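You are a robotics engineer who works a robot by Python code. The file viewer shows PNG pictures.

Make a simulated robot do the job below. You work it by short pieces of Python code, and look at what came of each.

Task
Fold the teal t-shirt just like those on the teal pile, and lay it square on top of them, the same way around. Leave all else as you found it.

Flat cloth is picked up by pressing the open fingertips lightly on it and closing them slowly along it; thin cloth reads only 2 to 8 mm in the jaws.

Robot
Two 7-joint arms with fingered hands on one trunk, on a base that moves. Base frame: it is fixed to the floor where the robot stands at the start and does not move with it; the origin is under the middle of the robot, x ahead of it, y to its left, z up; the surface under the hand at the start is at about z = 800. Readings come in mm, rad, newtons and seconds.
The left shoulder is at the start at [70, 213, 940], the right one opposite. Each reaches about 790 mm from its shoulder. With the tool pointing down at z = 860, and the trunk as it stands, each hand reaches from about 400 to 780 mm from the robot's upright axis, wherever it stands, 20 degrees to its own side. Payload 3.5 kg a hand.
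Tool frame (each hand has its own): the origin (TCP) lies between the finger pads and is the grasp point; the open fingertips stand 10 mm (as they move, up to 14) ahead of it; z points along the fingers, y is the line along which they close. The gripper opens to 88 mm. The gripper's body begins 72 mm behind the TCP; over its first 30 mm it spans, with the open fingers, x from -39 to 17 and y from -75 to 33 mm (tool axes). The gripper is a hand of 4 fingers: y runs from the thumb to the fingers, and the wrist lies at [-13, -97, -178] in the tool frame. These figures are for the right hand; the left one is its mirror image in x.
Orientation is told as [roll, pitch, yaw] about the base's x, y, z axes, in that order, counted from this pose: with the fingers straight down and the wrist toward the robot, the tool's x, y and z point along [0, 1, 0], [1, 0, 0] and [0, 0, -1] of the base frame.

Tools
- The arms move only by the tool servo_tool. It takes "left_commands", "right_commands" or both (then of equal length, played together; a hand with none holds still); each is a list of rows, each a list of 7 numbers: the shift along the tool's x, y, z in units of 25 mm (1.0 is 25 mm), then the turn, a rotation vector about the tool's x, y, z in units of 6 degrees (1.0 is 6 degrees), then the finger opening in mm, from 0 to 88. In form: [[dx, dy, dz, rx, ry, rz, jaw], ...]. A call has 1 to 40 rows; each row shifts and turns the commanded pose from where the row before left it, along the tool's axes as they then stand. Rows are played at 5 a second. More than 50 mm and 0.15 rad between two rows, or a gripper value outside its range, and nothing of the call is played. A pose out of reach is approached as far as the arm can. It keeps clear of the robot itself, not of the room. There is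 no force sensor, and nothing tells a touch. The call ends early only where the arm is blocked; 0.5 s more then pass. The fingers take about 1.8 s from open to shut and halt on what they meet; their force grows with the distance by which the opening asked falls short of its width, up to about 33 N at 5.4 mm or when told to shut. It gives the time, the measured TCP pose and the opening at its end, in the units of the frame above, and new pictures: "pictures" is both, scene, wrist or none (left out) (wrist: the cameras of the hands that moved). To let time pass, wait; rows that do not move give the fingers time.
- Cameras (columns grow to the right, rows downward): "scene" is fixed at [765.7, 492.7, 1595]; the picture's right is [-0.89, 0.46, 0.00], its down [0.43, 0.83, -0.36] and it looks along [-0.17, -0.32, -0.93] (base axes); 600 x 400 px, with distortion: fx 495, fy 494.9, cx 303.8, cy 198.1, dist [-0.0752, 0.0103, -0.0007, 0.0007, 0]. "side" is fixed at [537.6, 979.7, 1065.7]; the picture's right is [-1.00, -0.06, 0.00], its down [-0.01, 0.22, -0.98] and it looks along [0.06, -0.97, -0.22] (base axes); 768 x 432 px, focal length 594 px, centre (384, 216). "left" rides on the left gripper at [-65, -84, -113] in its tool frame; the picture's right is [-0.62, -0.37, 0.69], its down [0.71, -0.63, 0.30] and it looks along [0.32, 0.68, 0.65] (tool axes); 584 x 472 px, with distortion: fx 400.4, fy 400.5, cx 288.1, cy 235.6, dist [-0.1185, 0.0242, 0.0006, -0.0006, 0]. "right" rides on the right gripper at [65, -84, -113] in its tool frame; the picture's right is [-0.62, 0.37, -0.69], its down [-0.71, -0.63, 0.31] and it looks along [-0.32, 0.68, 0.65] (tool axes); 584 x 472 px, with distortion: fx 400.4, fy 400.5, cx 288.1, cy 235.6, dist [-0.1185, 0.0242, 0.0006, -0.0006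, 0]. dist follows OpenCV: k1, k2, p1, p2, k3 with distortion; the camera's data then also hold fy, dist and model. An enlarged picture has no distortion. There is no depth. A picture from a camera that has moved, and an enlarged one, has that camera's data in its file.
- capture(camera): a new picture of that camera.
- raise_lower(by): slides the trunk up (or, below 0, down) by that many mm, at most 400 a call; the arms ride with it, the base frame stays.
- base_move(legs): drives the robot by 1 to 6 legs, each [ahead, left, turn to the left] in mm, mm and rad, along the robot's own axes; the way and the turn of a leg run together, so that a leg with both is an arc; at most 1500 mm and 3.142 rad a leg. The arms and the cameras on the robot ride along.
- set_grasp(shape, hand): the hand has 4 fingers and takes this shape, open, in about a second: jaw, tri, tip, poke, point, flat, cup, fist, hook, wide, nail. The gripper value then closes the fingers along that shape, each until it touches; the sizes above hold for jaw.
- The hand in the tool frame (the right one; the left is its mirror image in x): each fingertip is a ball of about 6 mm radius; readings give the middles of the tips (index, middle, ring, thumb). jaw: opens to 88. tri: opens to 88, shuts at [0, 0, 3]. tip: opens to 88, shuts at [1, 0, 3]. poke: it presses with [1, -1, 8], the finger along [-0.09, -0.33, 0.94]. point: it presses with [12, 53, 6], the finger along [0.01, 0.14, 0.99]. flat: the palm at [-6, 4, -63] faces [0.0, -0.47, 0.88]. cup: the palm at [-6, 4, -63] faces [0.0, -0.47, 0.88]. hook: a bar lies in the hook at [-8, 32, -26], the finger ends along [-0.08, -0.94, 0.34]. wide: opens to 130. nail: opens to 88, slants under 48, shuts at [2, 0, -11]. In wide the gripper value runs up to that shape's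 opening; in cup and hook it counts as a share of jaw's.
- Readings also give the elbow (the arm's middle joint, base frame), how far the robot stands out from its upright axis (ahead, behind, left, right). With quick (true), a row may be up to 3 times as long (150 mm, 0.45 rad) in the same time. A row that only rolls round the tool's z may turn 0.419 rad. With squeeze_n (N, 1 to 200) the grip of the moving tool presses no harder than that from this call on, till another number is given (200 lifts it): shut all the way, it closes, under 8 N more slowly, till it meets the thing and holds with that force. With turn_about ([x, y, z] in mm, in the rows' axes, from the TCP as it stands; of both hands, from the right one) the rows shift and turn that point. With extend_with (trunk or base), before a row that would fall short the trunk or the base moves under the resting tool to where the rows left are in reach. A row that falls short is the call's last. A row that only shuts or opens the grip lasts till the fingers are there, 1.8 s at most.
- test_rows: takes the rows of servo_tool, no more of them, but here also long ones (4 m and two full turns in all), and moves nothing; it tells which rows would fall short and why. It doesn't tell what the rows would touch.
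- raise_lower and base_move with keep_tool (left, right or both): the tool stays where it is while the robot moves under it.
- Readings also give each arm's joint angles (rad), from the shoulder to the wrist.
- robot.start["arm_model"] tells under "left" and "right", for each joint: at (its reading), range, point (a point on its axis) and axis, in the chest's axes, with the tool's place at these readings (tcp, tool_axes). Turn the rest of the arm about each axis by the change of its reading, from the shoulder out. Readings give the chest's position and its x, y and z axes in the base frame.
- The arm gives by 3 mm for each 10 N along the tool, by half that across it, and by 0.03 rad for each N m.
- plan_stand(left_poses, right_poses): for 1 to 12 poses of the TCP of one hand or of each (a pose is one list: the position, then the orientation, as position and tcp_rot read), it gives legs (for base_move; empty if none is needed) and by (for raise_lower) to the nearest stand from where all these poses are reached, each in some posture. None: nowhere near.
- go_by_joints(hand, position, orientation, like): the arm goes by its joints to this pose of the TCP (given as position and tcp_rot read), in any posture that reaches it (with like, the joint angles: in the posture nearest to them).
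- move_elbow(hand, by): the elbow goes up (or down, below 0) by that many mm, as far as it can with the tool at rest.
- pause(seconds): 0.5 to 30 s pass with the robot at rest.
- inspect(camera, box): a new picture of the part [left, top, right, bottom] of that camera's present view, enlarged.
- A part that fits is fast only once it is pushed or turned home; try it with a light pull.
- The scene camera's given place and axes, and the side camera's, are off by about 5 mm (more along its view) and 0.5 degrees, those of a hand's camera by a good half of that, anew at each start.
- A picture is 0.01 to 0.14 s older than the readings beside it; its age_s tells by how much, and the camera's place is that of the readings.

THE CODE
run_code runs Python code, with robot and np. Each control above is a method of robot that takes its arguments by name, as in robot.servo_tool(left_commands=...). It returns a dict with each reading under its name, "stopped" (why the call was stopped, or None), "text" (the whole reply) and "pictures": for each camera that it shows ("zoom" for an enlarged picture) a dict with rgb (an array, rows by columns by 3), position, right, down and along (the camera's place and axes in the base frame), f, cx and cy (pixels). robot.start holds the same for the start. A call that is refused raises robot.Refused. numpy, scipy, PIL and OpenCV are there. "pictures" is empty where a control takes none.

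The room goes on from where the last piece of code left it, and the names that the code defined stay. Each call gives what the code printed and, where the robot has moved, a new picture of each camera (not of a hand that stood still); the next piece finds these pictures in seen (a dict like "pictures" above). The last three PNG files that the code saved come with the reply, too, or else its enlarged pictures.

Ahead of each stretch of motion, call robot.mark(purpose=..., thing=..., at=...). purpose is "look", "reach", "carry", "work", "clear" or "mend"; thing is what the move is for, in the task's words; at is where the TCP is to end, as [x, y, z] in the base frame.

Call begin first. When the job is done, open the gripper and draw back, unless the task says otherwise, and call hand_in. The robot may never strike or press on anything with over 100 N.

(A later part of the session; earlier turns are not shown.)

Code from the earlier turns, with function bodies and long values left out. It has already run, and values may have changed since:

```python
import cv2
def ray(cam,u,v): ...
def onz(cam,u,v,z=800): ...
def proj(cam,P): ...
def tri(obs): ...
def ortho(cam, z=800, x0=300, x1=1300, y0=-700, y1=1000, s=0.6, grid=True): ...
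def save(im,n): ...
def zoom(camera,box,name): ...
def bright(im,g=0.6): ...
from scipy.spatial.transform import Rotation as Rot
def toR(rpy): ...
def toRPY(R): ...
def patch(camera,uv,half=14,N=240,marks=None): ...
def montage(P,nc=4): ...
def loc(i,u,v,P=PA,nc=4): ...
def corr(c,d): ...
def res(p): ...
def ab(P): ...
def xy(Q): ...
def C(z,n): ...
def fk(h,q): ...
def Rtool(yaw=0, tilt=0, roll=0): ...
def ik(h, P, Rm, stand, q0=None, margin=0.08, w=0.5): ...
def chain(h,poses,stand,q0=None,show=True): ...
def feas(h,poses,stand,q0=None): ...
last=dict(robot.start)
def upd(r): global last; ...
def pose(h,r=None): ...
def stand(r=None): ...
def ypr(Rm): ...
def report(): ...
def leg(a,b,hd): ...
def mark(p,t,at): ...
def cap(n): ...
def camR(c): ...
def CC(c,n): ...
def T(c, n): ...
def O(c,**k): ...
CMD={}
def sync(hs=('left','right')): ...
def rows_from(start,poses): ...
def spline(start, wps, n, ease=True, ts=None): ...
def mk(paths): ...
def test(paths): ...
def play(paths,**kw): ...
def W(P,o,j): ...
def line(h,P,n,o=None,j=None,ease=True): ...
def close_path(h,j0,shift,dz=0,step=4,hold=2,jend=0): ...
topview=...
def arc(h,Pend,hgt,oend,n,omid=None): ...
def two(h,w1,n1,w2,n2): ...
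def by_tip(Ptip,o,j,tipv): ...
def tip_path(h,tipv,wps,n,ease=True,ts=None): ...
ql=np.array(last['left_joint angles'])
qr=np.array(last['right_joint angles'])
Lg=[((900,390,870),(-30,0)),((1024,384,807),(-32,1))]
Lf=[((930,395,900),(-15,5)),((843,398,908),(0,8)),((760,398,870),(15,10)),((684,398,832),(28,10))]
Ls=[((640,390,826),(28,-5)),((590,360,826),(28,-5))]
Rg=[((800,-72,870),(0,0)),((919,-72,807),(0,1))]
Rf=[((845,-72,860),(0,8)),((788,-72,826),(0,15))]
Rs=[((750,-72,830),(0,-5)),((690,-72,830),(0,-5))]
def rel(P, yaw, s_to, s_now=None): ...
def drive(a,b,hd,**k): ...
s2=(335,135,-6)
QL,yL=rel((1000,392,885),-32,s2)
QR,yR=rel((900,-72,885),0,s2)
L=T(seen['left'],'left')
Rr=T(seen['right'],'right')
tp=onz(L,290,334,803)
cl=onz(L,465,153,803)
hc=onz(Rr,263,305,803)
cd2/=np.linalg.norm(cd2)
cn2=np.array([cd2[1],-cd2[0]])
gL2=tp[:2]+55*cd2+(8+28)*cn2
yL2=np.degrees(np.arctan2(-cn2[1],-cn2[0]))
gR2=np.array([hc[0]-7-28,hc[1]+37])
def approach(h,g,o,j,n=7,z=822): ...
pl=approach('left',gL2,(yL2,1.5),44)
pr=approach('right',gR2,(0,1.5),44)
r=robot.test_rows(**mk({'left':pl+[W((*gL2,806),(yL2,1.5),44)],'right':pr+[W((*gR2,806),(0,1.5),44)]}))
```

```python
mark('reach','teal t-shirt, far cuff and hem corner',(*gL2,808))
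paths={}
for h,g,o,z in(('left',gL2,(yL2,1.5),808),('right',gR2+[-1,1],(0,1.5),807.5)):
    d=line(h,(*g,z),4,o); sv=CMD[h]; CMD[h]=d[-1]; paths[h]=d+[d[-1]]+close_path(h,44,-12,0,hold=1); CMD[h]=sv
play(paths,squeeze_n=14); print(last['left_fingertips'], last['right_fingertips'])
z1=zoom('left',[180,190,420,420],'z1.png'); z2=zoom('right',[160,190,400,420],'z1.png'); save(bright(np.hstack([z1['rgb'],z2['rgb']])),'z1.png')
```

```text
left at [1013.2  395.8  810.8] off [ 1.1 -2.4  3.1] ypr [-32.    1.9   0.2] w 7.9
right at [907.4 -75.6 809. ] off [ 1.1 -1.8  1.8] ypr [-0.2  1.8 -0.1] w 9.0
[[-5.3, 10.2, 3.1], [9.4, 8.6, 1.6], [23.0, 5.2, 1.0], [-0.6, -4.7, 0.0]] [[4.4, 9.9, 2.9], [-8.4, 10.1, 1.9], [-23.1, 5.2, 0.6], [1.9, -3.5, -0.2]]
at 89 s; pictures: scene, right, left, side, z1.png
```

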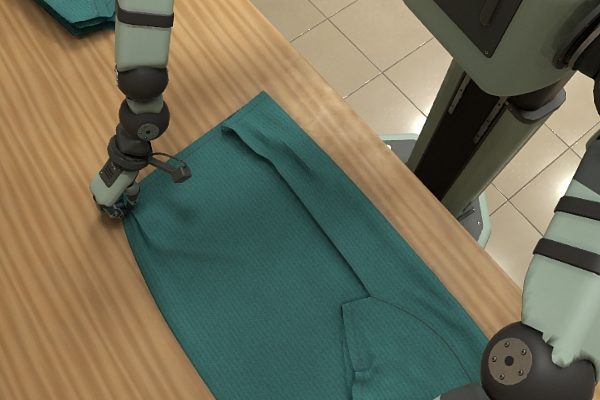

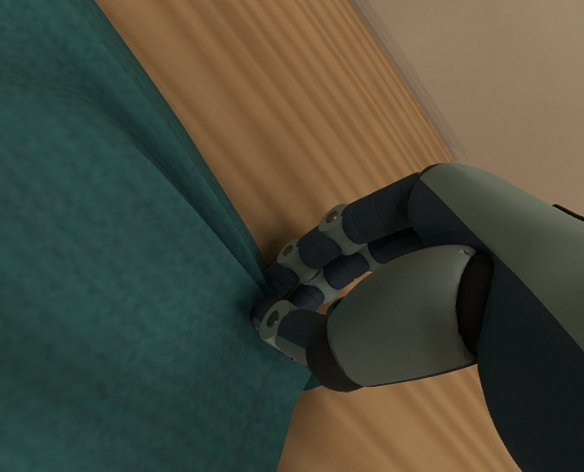

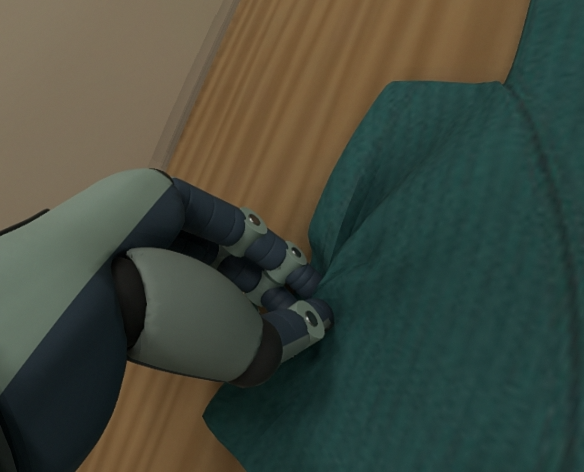

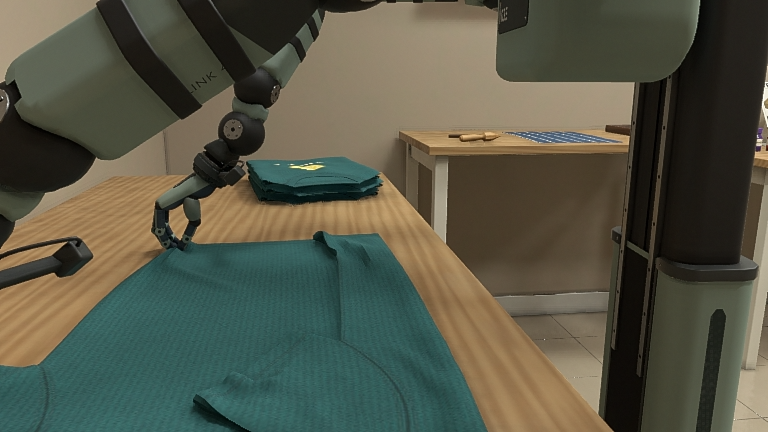

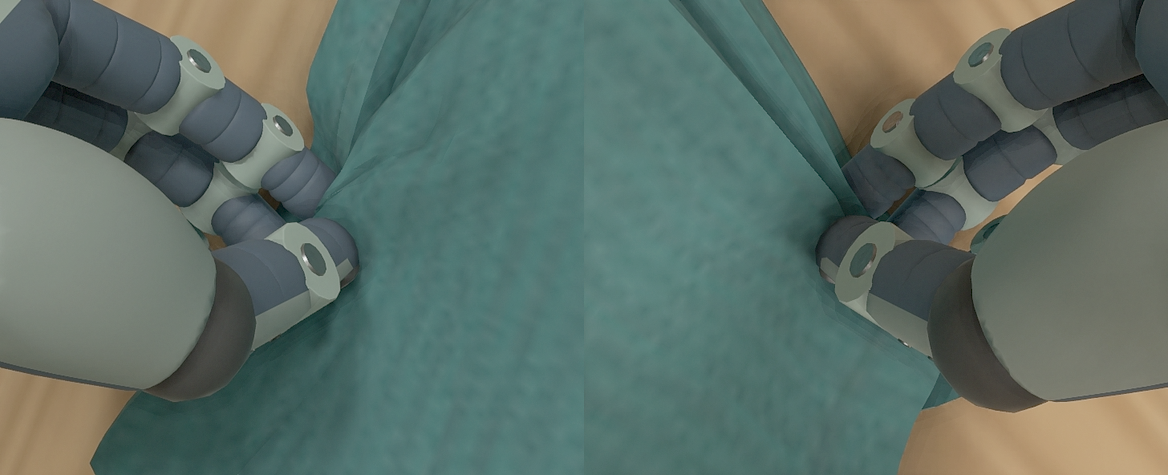

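```python
topview(z=806,x0=480,x1=1100,y0=-160,y1=640,s=1.2)
def edges(z=806,bs=(-90,0,100,200,300,400,500),x0=485,x1=1100):
    c=T(cap('scene'),'scene'); out={}
    for b in bs:
        a=np.arange(x0,x1,0.5); uv=proj(c,np.stack([a,np.full_like(a,b),np.full_like(a,z)],1)).astype(np.float32)
        col=cv2.remap(c['rgb'],uv[None,:,0],uv[None,:,1],cv2.INTER_LINEAR)[0].astype(float)
        m=(col[:,1]-col[:,0]>0)&(col[:,2]-col[:,0]>-15)&(col.sum(1)>0)
        g=(col[:,1]>col[:,0]*1.4)
        i=np.where(m)[0]
        out[b]=(a[i[0]],a[i[-1]]) if len(i) else None
    print(out)
edges()
L=T(seen['left'],'left'); print(onz(L,505,83,803),onz(L,532,0,803))
```

```text
{-90: (np.float64(585.0), np.float64(939.5)), 0: (np.float64(581.0), np.float64(944.5)), 100: (np.float64(576.5), np.float64(959.0)), 200: (np.float64(575.5), np.float64(964.0)), 300: (np.float64(576.5), np.float64(925.0)), 400: (np.float64(578.0), np.float64(798.0)), 500: (np.float64(485.0), np.float64(673.0))}
[967.2 301.4 803. ] [965.1 266.3 803. ]
at 89 s; pictures: o1.png
```

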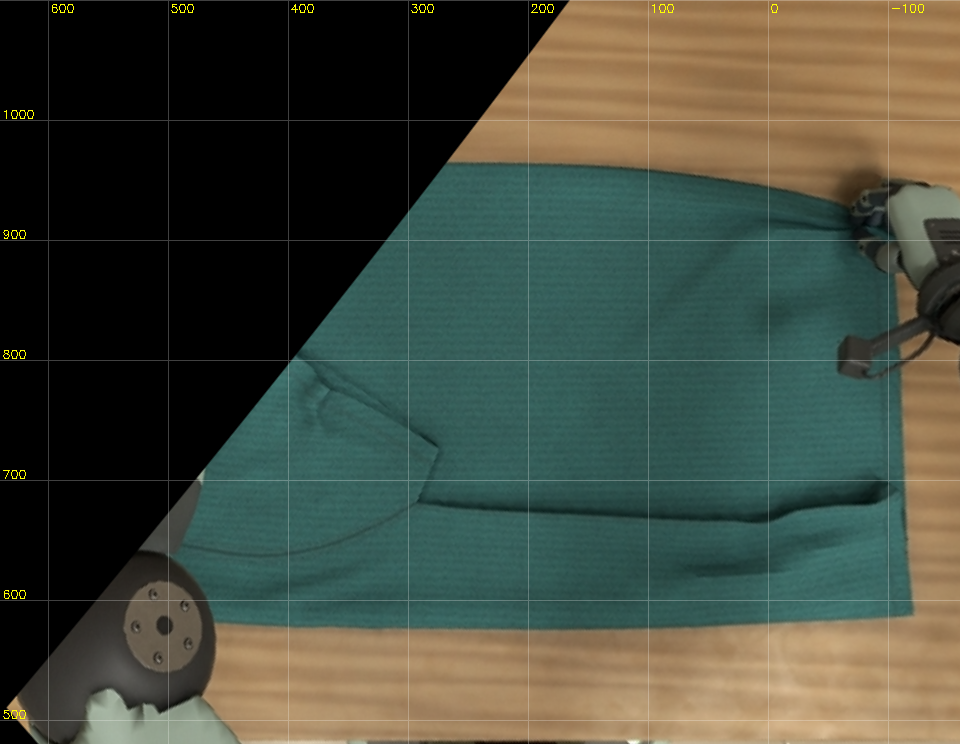

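```python
ts=np.array([0,0.16,0.36,0.56,0.78,1.0])
pl=spline(CMD['left'],[((995,397,868),(-28,2),0),((935,398,925),(-15,4),0),((860,398,912),(0,7),0),((788,398,878),(16,10),0),((737,398,842),(28,12),0)],24,ts=ts)
pr=spline(CMD['right'],[((902,-75,828),(0,3),0),((885,-75,848),(0,7),0),((861,-75,852),(0,12),0),((839,-75,843),(0,17),0),((822,-75,832),(0,20),0)],24,ts=ts)
r=robot.test_rows(**mk({'left':pl+[W((712,398,830),(28,12),0)],'right':pr+[W((812,-75,825),(0,20),0)]})); print(r['text'].split('\n')[0])
if 'short' not in r['text']:
    mark('work','teal t-shirt, fold the far side in',(737,398,842))
    play({'left':pl,'right':pr}); report(); topview(z=808,x0=480,x1=1000,y0=-160,y1=640,s=1.3); edges(808)
```

```text
every row is in reach
left at [736.2 397.6 840.6] off [-0.8 -0.4 -1.4] ypr [28.  12.3  0.2] w 0.4
right at [823.4 -77.6 832.5] off [ 1.4 -2.6  0.5] ypr [ 0.1 20.2 -0. ] w 8.9
stand [ 333.6  133.2   -5.9 1220.6] t 95.1
left [736.2 397.6 840.6] [28.  12.3  0.2] w 0.4 q [1.63, 0.13, 0.29, 2.24, 1.48, 1.01, 1.54]
right [823.4 -77.6 832.5] [ 0.1 20.2 -0. ] w 8.9 q [1.76, 0.23, 0.2, 1.91, -0.22, 1.08, -0.56]
{-90: (np.float64(585.5), np.float64(866.5)), 0: (np.float64(581.5), np.float64(869.5)), 100: (np.float64(577.5), np.float64(869.0)), 200: (np.float64(576.5), np.float64(868.5)), 300: (np.float64(485.0), np.float64(866.0)), 400: (np.float64(485.0), np.float64(798.0)), 500: (np.float64(583.0), np.float64(674.0))}
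at 95 s; pictures: scene, right, left, side, o1.png
```

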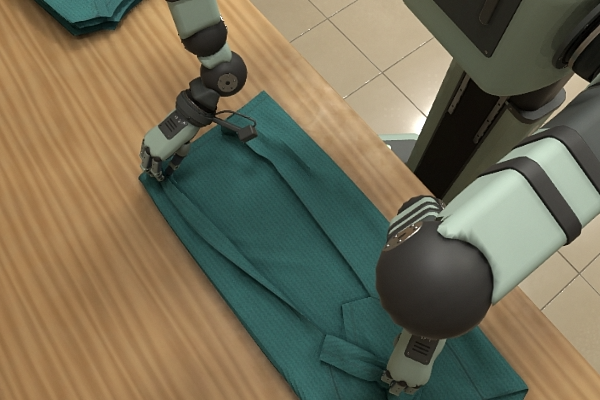

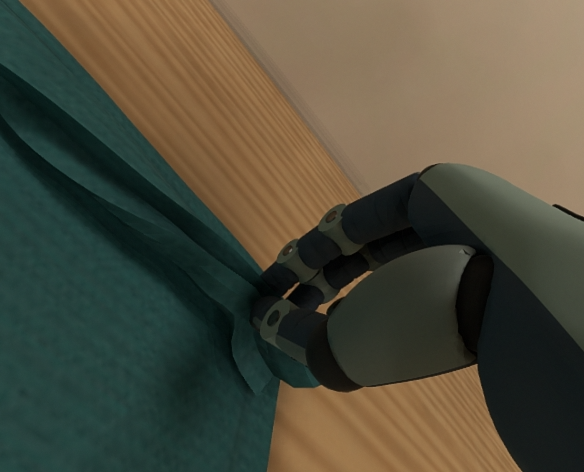

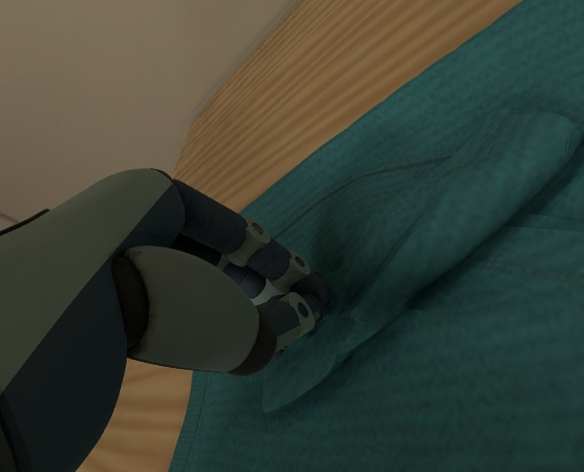

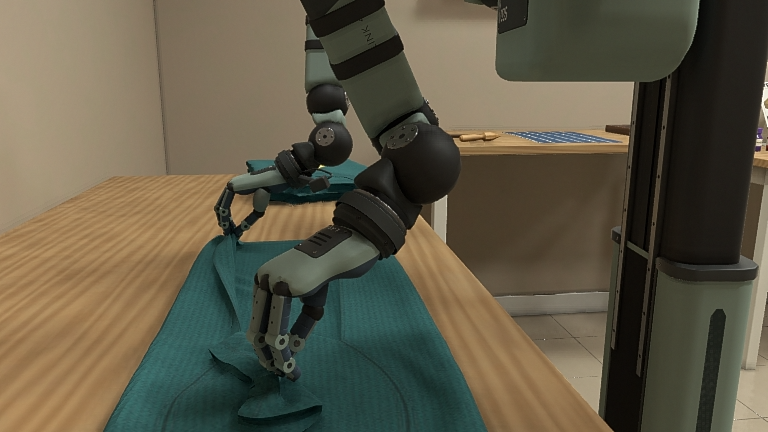

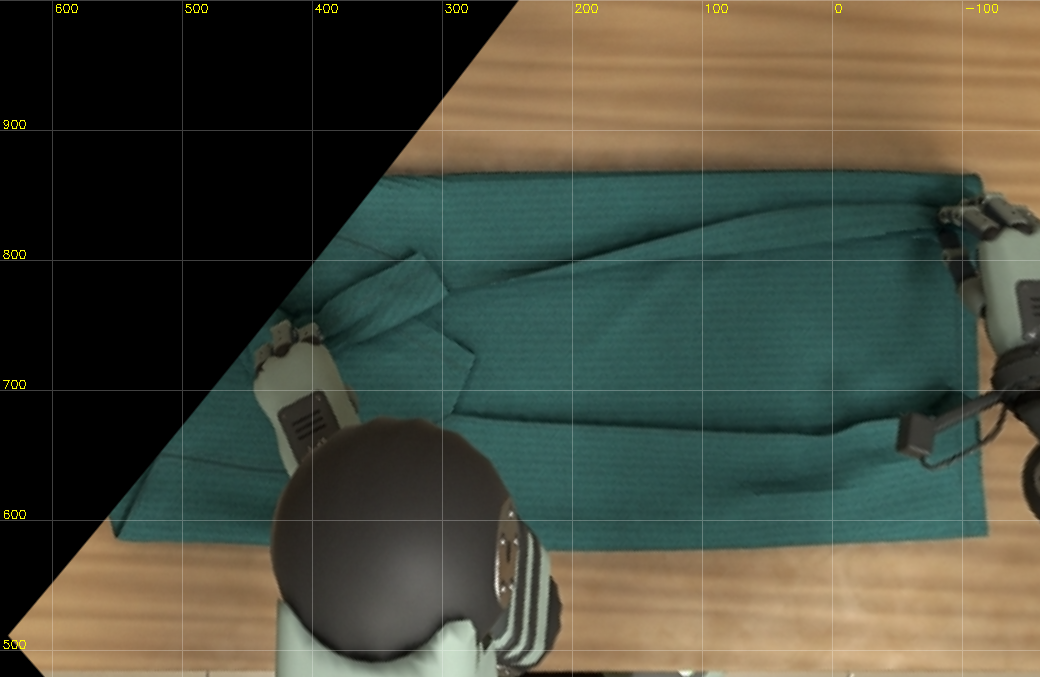

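```python
print(last['left_fingertips'], last['right_fingertips'])
z1=zoom('side',[180,320,380,432],'z1.png'); save(bright(z1['rgb']),'z1.png')
z2=zoom('left',[200,180,520,440],'z2.png'); save(bright(z2['rgb'],0.45),'z2.png')
z3=zoom('scene',[290,290,455,400],'z3.png'); save(bright(z3['rgb']),'z3.png')
```

```text
[[-4.9, 6.3, 2.8], [8.5, 3.3, 1.3], [22.8, 0.9, 0.6], [-0.8, 2.0, -1.4]] [[4.4, 9.9, 2.9], [-8.4, 10.1, 1.9], [-23.0, 4.9, 0.0], [1.9, -3.5, -0.2]]
at 95 s; pictures: z1.png, z2.png, z3.png
```

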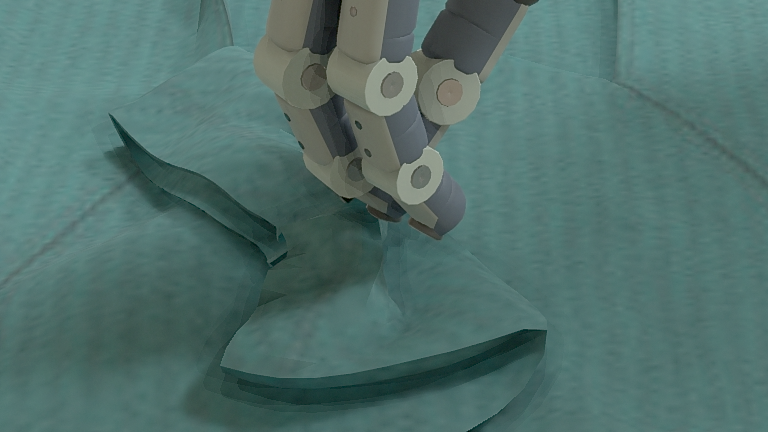

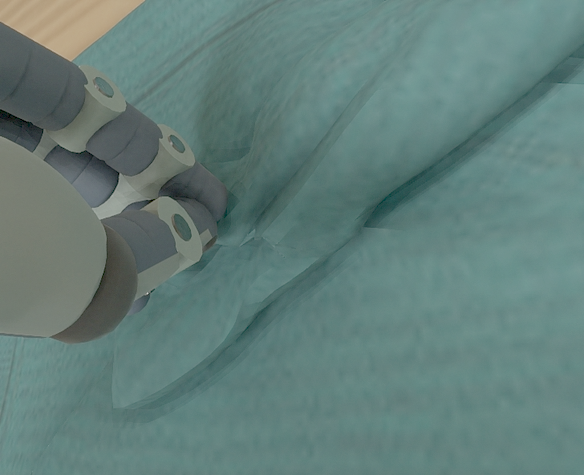

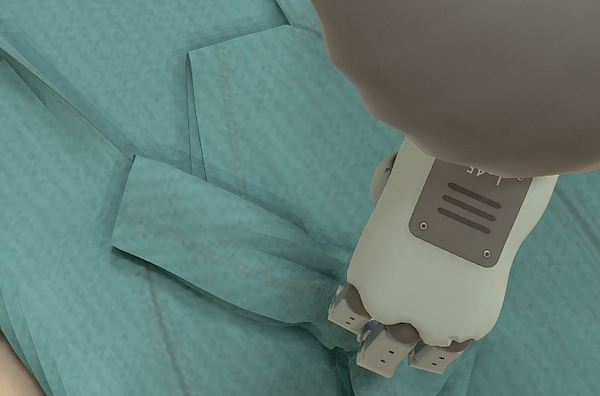

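```python
c1=T(z1,'side'); c3=T(z3,'scene')
print('low corner',tri([(c1,110,115),(c3,112,246)]))
print('dent',tri([(c1,272,258),(c3,305,325)]))
def epi(ca,ua,cb,poly):
    best=None
    poly=np.array(poly,float)
    for i in range(len(poly)-1):
        for f in np.linspace(0,1,21):
            q=poly[i]+(poly[i+1]-poly[i])*f; p,e=tri([(ca,*ua),(cb,*q)])
            if best is None or e[0]<best[1]: best=(p,e[0])
    return best
for ua in [(160,168),(200,175),(240,205)]: print(ua,epi(c1,ua,c3,[(112,246),(180,283),(235,315),(275,324),(305,325)]))
for z in(815,822): print(z,'tip',onz(c1,222,368,z),'crease top',onz(c1,546,328,z),'crease low',onz(c3,133,157,z),onz(c3,250,205,z),onz(c3,345,250,z))
```

```text
low corner (array([807.9, 319.5, 819. ]), [0.9462805347729741, 0.9462805347731926])
dent (array([763.6, 394.6, 818.5]), [0.85892218816018, 0.8589221881602164])
(160, 168) (array([793.5, 348.9, 818.4]), 0.06402074417704062)
(200, 175) (array([781.1, 376.5, 829.7]), 0.08876423257495594)
(240, 205) (array([771.5, 387.3, 827.5]), 0.012161491743672625)
815 tip [771.7 431.9 815. ] crease top [706.9 425.1 815. ] crease low [776.2 296.  815. ] [749.  343.2 815. ] [728.9 382.6 815. ]
822 tip [770.2 443.7 822. ] crease top [707.2 437.  822. ] crease low [776.9 296.3 822. ] [749.9 343.1 822. ] [730.  382.2 822. ]
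at 95 s; pictures: none, as the robot has not moved
```

```python
yw=26; uy=np.array([np.cos(np.radians(yw)),np.sin(np.radians(yw)),0])
fv=(2,28,3.5)
F0=np.array([803,378,821.])
hov=by_tip(F0+[0,0,22],(yw,-10),44,fv); dn=by_tip(F0,(yw,-10),44,fv); print(dn[0])
P0=CMD['left'][0]
pl=[W(P0+[1,0,7],(28,10),44),W(P0+[6,-4,13],(28,6),44)]
pl+=spline(pl[-1],[(hov[0],(yw,-10),44)],5)
r=robot.test_rows(**mk({'left':pl+[dn,W(dn[0]-uy*18,(yw,-10),0),W((720,358,840),(24,-8),0),W((675,352,828),(22,-5),0),W((640,340,832),(20,-10),0)]})); print(r['text'].split('\n')[0])
mark('mend','teal t-shirt, far cuff',dn[0])
play({'left':pl}); print(last['left_fingertips'])
z1=zoom('side',[150,300,380,432],'z1.png'); save(bright(z1['rgb']),'z1.png')
z3=zoom('scene',[280,280,460,400],'z3.png'); save(bright(z3['rgb']),'z3.png')
```

```text
[779.6 364.4 829.3]
every row is in reach
left at [779.1 363.4 850.3] off [-0.5 -0.9 -1. ] ypr [ 25.8 -10.1   0.1] w 42.5
[[-5.0, 28.1, 3.0], [8.6, 28.3, 2.7], [22.7, 28.6, -0.5], [-0.4, -27.8, 2.7]]
at 97 s; pictures: scene, left, side, z1.png, z3.png
```

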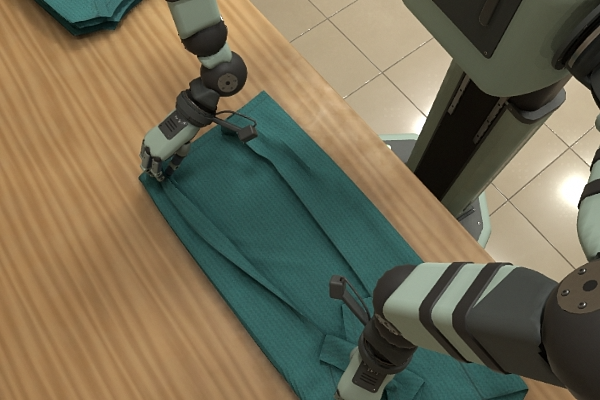

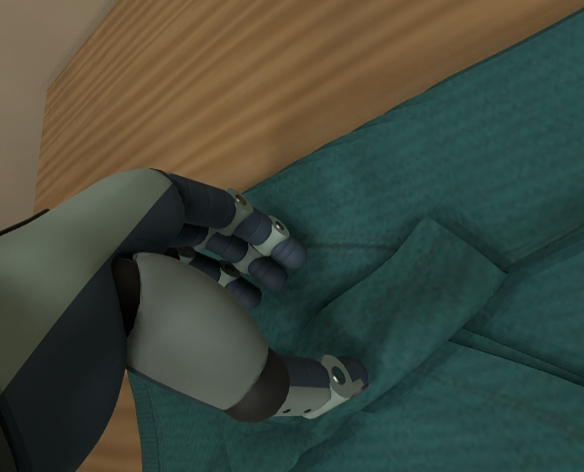

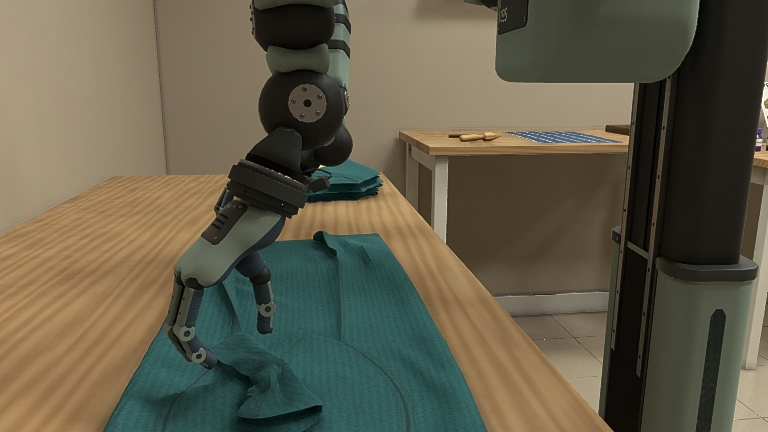

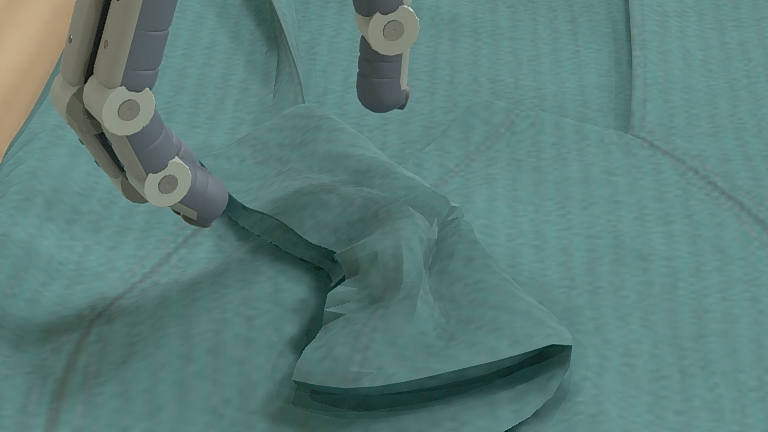

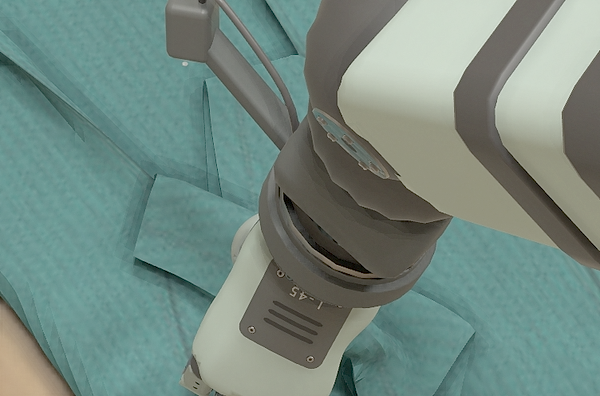

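```python
dn=by_tip(F0+[0,-3,-0.5],(yw,-10),44,fv)
d=line('left',dn[0],4,(yw,-10)); P,Rm,_=d[-1]
cl_=[(P-uy*16*min(1,(44-j)/36)+[0,0,-2.5*(44-j)/44],Rm,float(j)) for j in (40,36,32,28,24,20,16,12,8,4,0,0)]
play({'left':d+cl_},squeeze_n=18); print(last['left_fingertips'])
z1=zoom('side',[150,300,380,432],'z1.png'); save(bright(z1['rgb']),'z1.png')
z2=zoom('left',[200,180,520,440],'z2.png'); save(bright(z2['rgb'],0.45),'z2.png')
```

```text
left at [765.7 352.1 824.5] off [ 0.5 -2.3 -1.8] ypr [ 25.8 -10.1   0.1] w 7.9
[[-6.5, 10.8, 2.9], [8.1, 8.4, 2.5], [22.9, 7.7, 0.3], [-1.1, 1.9, -1.7]]
at 102 s; pictures: scene, left, side, z1.png, z2.png
```

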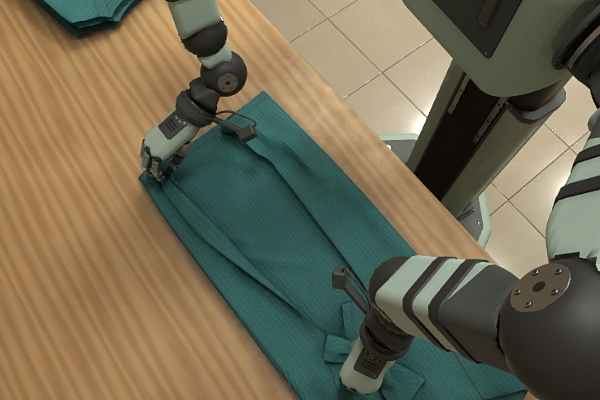

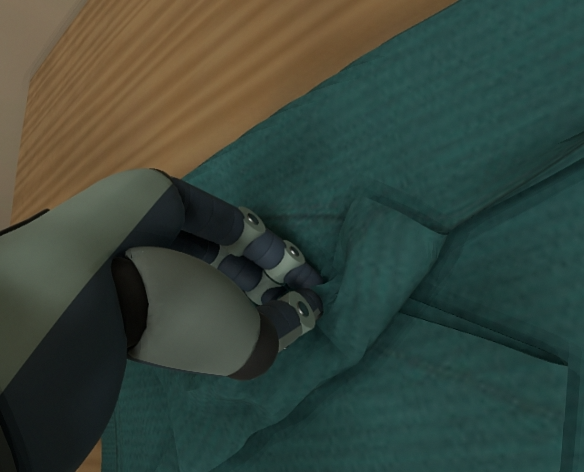

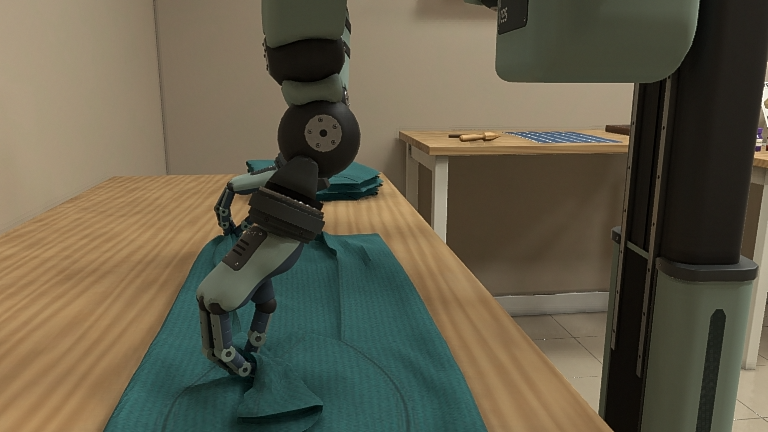

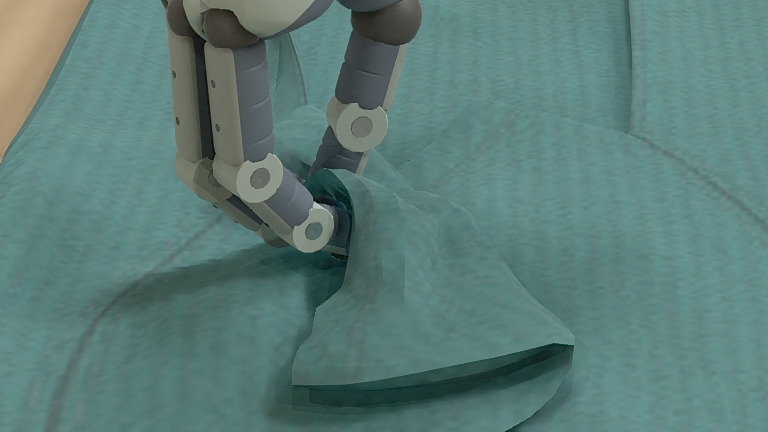

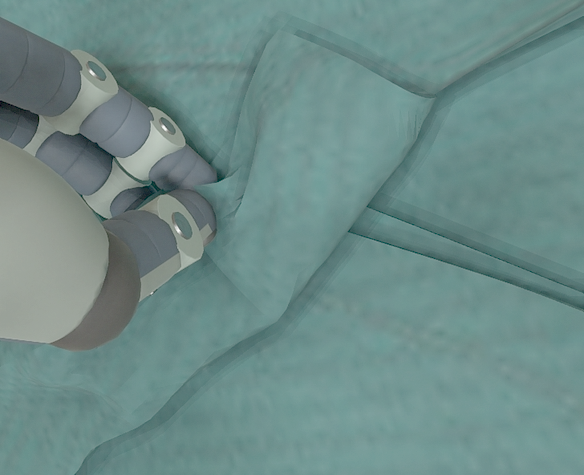

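```python
pl=spline(CMD['left'],[((752,352,848),(26,-8),0),((722,351,852),(26,-4),0),((690,350,838),(26,0),0)],12)
pr=line('right',(813,-76,827),12,(0,18))
mark('work','teal t-shirt, fold the far side in',(690,350,838))
play({'left':pl,'right':pr}); topview(z=808,x0=480,x1=1000,y0=-160,y1=640,s=1.3); edges(808)
z1=zoom('side',[100,280,440,432],'z1.png'); save(bright(z1['rgb']),'z1.png')
```

```text
left at [691.2 348.4 836.7] off [ 1.2 -1.6 -1.3] ypr [26.  -0.  -0.1] w 5.1
right at [813.4 -77.2 827.6] off [ 0.4 -1.2  0.6] ypr [ 0.2 18.   0.2] w 8.9
{-90: (np.float64(585.5), np.float64(857.0)), 0: (np.float64(582.0), np.float64(854.0)), 100: (np.float64(577.5), np.float64(853.0)), 200: (np.float64(615.0), np.float64(851.0)), 300: (np.float64(653.5), np.float64(844.5)), 400: (np.float64(578.5), np.float64(798.0)), 500: (np.float64(583.0), np.float64(674.0))}
at 105 s; pictures: scene, right, left, side, o1.png, z1.png
```

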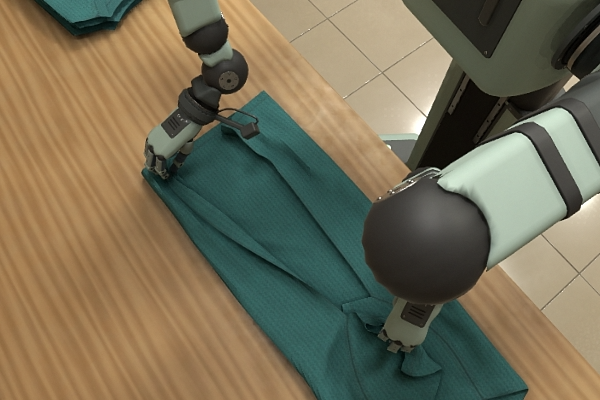

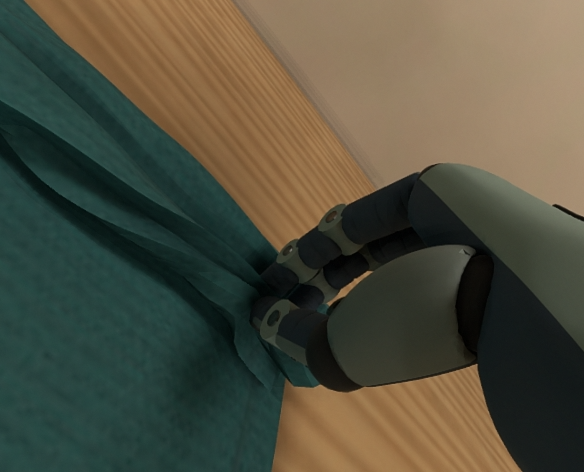

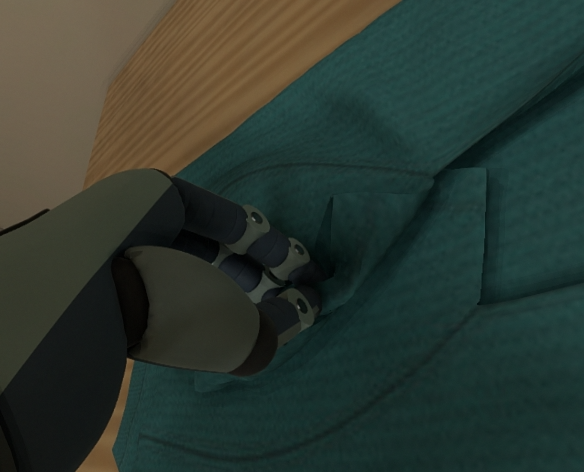

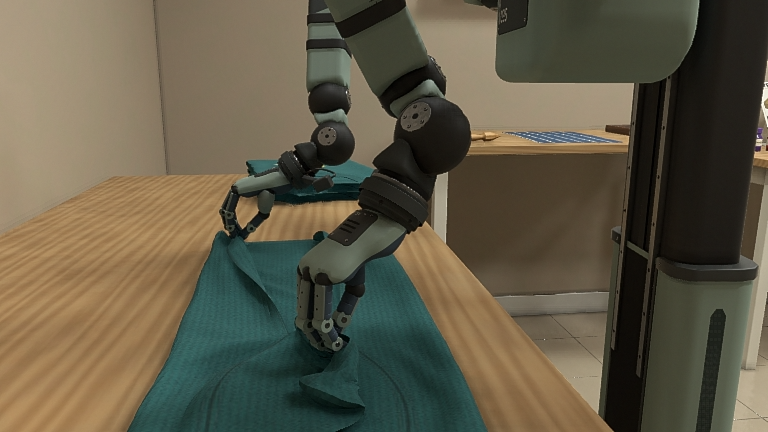

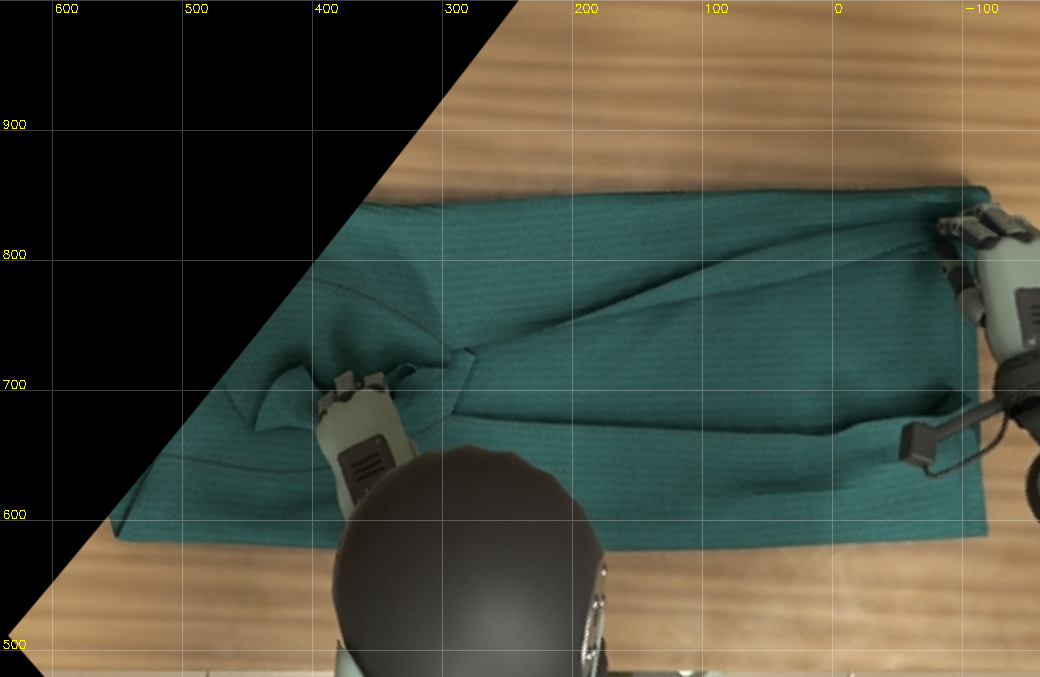

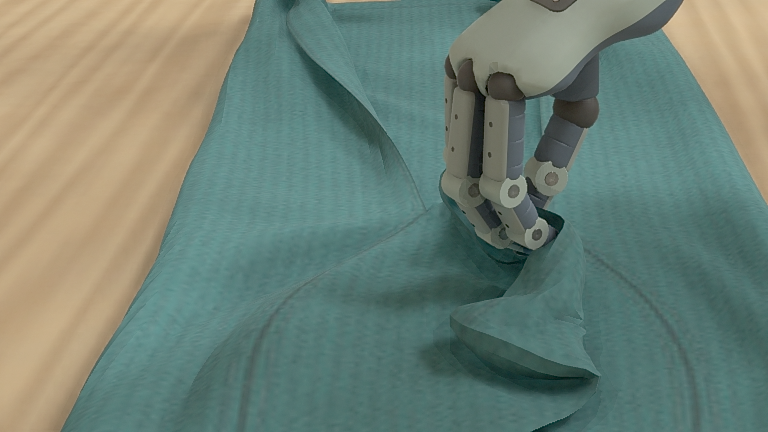

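```python
L=T(seen['left'],'left'); Sd=T(seen['side'],'side')
for uv in [(175,178),(230,138),(290,92),(340,48),(400,0)]: print(onz(L,*uv,812))
for uv in [(129,431),(165,362),(190,295),(215,237),(487,431),(440,332)]: print('side',onz(Sd,*uv,808))
save(bright(O(L,z=810,x0=480,x1=1000,y0=100,y1=700,s=1.3),0.5),'o2.png')
```

```text
[849.3 500.6 812. ]
[843.9 427.2 812. ]
[842.4 367.2 812. ]
[846.7 326.2 812. ]
[848.4 284.6 812. ]
side [851.9 431.6 808. ]
side [849.3 318.4 808. ]
side [857.2 137.1 808. ]
side [ 863.9 -144.7  808. ]
side [584.1 466.4 808. ]
side [577.1 283.3 808. ]
at 105 s; pictures: o2.png
```

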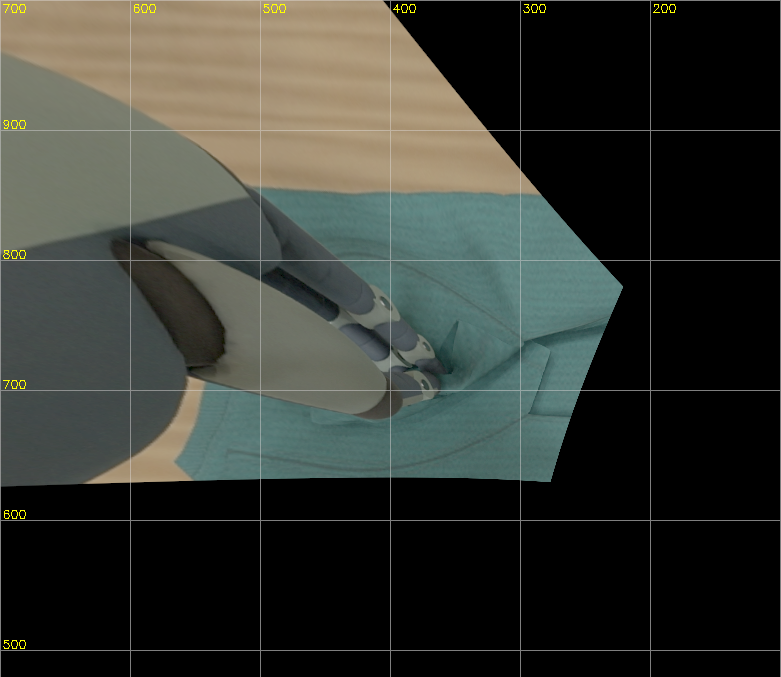

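```python
PL=CMD['left'][0]; PR=CMD['right'][0]
pl=[W(PL+[2,0,-4],(26,-2),0),W(PL+[4,0,-8],(26,-4),0)]+[W(PL+[4,0,-8]-uy*d+[0,0,dz],(26,t),j) for d,dz,t,j in [(3,0,-5,14),(9,0,-7,24),(16,1,-9,34),(24,1,-10,44),(33,1,-10,44),(42,1,-10,44),(50,1,-10,44)]]
pr=[W(PR+[0,0,-1],(0,15),0),W(PR+[0,0,-2],(0,12),0)]+[W(PR+[d,0,dz],(0,t),j) for d,dz,t,j in [(0,-1,9,16),(0,2,6,28),(2,5,2,40),(4,8,-2,52),(6,10,-6,52),(7,11,-9,52),(7,11,-10,52)]]
r=robot.test_rows(**mk({'left':pl,'right':pr})); print(r['text'].split('\n')[0])
if 'short' not in r['text']:
    mark('clear','teal t-shirt, far flap',pl[-1][0])
    play({'left':pl,'right':pr}); topview(z=812,x0=480,x1=1000,y0=-160,y1=640,s=1.3); edges(808)
    z1=zoom('side',[100,280,440,432],'z1.png'); save(bright(z1['rgb']),'z1.png')
    z2=zoom('side',[180,200,310,320],'z2.png'); z3=zoom('scene',[120,140,270,280],'z2.png'); save(bright(np.vstack([z2['rgb'][:,:600],z3['rgb']])),'z2.png')
```

```text
every row is in reach
left at [649.1 325.9 830.7] off [ 0.1 -2.2 -0.3] ypr [25.9 -9.8 -0. ] w 42.8
right at [820.6 -76.7 838.7] off [ 0.6 -0.7  0.7] ypr [ -0.  -10.   -0.1] w 51.3
{-90: (np.float64(585.5), np.float64(860.5)), 0: (np.float64(582.0), np.float64(857.0)), 100: (np.float64(577.5), np.float64(854.0)), 200: (np.float64(485.0), np.float64(852.0)), 300: (np.float64(648.0), np.float64(845.5)), 400: (np.float64(612.5), np.float64(798.0)), 500: (np.float64(583.0), np.float64(674.0))}
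at 108 s; pictures: scene, right, left, side, o1.png, z1.png, z2.png
```

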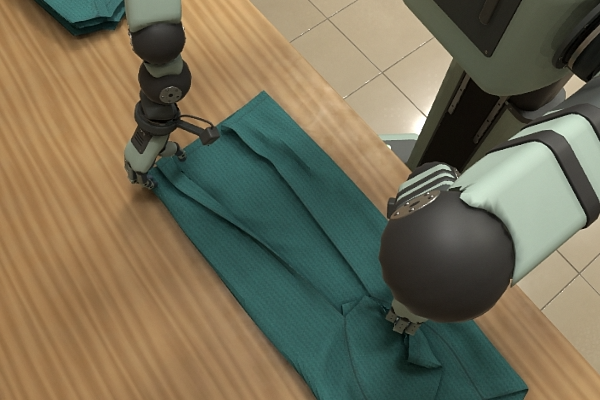

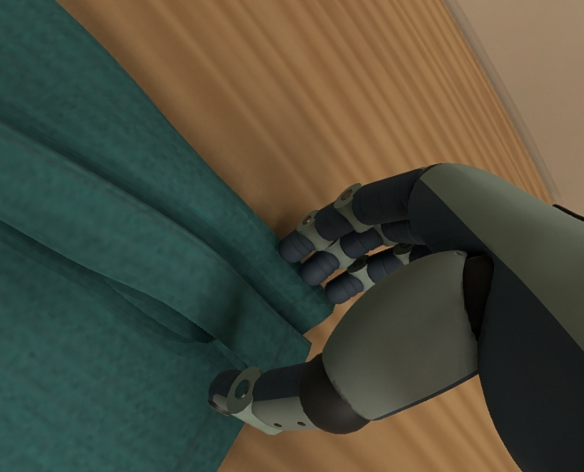

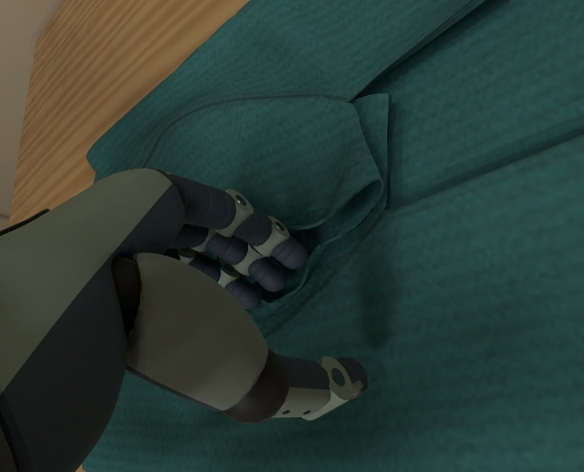

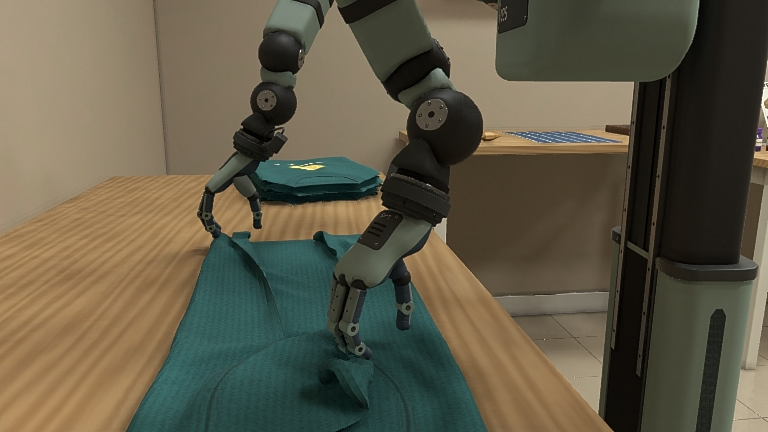

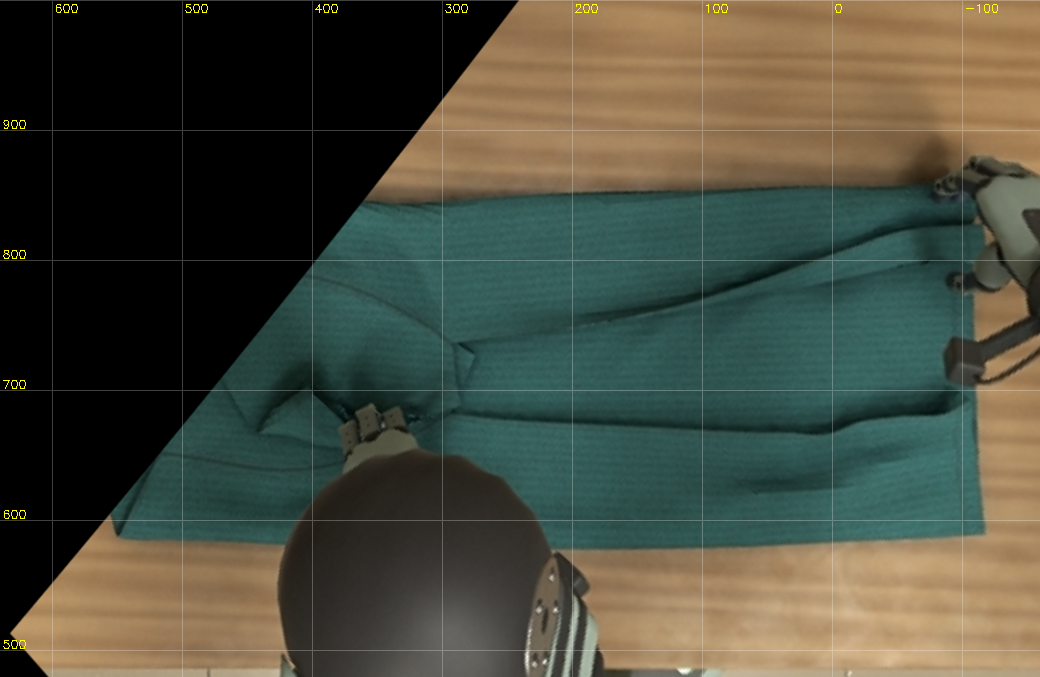

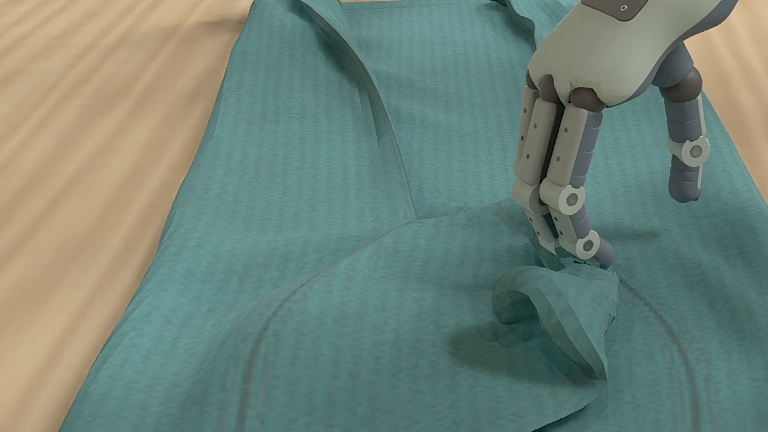

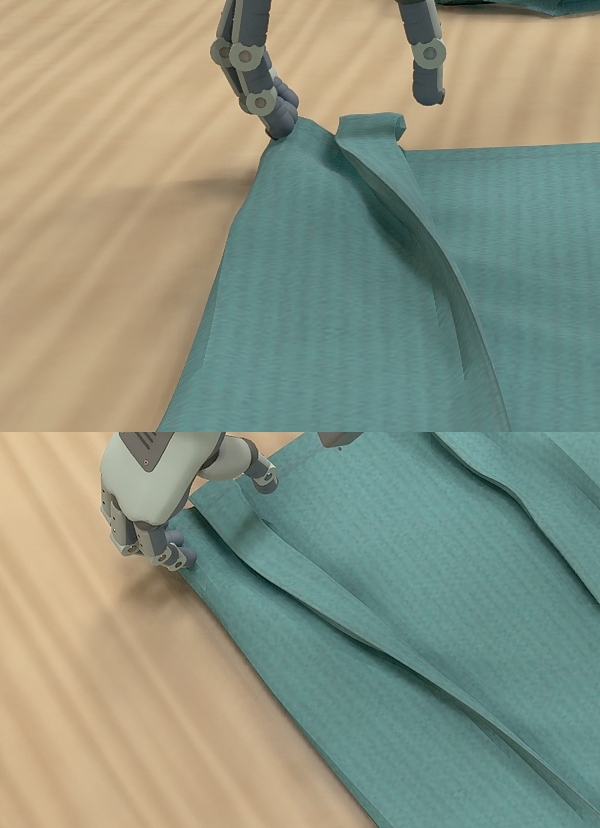

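```python
fvl=(2,28,3.2); fvr=(-2,32,3.2)
pl=tip_path('left',fvl,[((664,338,830),(24,-10),44),((668,355,856),(20,-10),44),((715,398,860),(10,-10),44),((732,411,834),(6,-10),44),((718,411,824),(6,-10),44),((680,410,823.5),(6,-10),44),((622,408,823),(6,-14),44)],28,ts=np.array([0,.09,.2,.36,.48,.58,.76,1]))
pr=tip_path('right',fvr,[((846,-62,828),(0,-10),52),((836,-54,822),(0,-10),52),((805,-56,820),(0,-10),52),((742,-60,819),(0,-10),52)],16,ts=np.array([0,.15,.3,.55,1]))
pr=[CMD['right']]*12+pr
r=robot.test_rows(**mk({'left':pl,'right':pr})); print(r['text'].split('\n')[0])
if 'short' not in r['text']:
    mark('work','teal t-shirt, smooth the far flap',pl[-1][0])
    play({'left':pl,'right':pr}); topview(z=812,x0=480,x1=1000,y0=-160,y1=640,s=1.3); edges(808)
    z1=zoom('side',[100,200,500,432],'z1.png'); save(bright(z1['rgb']),'z1.png')
```

```text
left hand would fall short: row 6, 7 (row 6: joint 4 at its end (1 is at the shoulder); short by 5.0 mm and 0.0 rad; another posture of the arm reaches the last pose; with extend_with the robot looks for a place from which the rows are in reach)
at 108 s; pictures: scene, side
```

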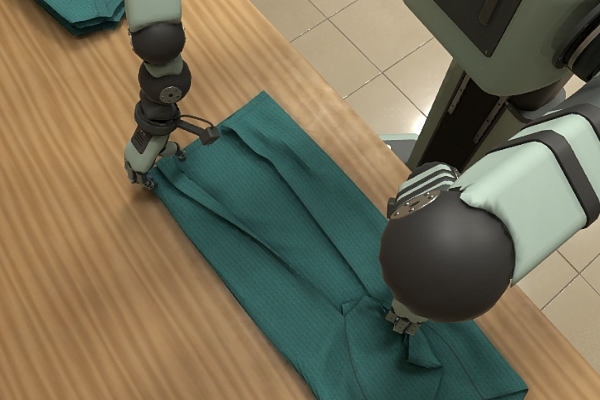

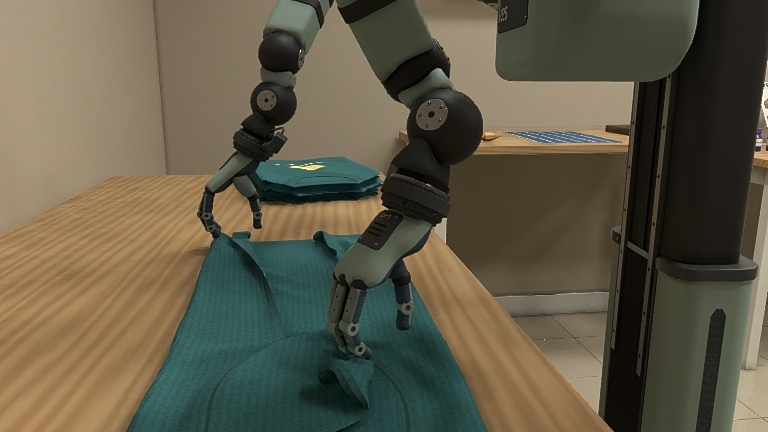

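```python
pl=tip_path('left',fvl,[((665,339,830),(24,-14),44),((672,357,855),(20,-18),44),((715,398,860),(10,-12),44),((732,411,834),(6,-10),44),((718,411,824),(6,-10),44),((680,410,823.5),(6,-10),44),((622,408,823),(6,-16),44)],28,ts=np.array([0,.09,.2,.36,.48,.58,.76,1]))
r=robot.test_rows(**mk({'left':pl,'right':pr})); print(r['text'].split('\n')[0])
if 'short' not in r['text']:
    mark('work','teal t-shirt, smooth the far flap',pl[-1][0])
    play({'left':pl,'right':pr}); topview(z=812,x0=480,x1=1000,y0=-160,y1=640,s=1.3); edges(808)
    z1=zoom('side',[100,200,500,432],'z1.png'); save(bright(z1['rgb']),'z1.png')
```

```text
every row is in reach
left at [597.1 403.  833.3] off [ 0.7 -0.3 -0.5] ypr [  6.1 -15.8   0.2] w 42.9
right at [712.4 -58.6 827.8] off [ 1.3 -0.6  0.1] ypr [ -0.  -10.   -0.1] w 51.6
{-90: (np.float64(586.5), np.float64(853.0)), 0: (np.float64(582.0), np.float64(853.0)), 100: (np.float64(577.5), np.float64(853.5)), 200: (np.float64(576.5), np.float64(852.0)), 300: (np.float64(577.5), np.float64(846.0)), 400: (np.float64(487.5), np.float64(798.0)), 500: (np.float64(583.0), np.float64(674.0))}
at 114 s; pictures: scene, right, left, side, o1.png, z1.png
```

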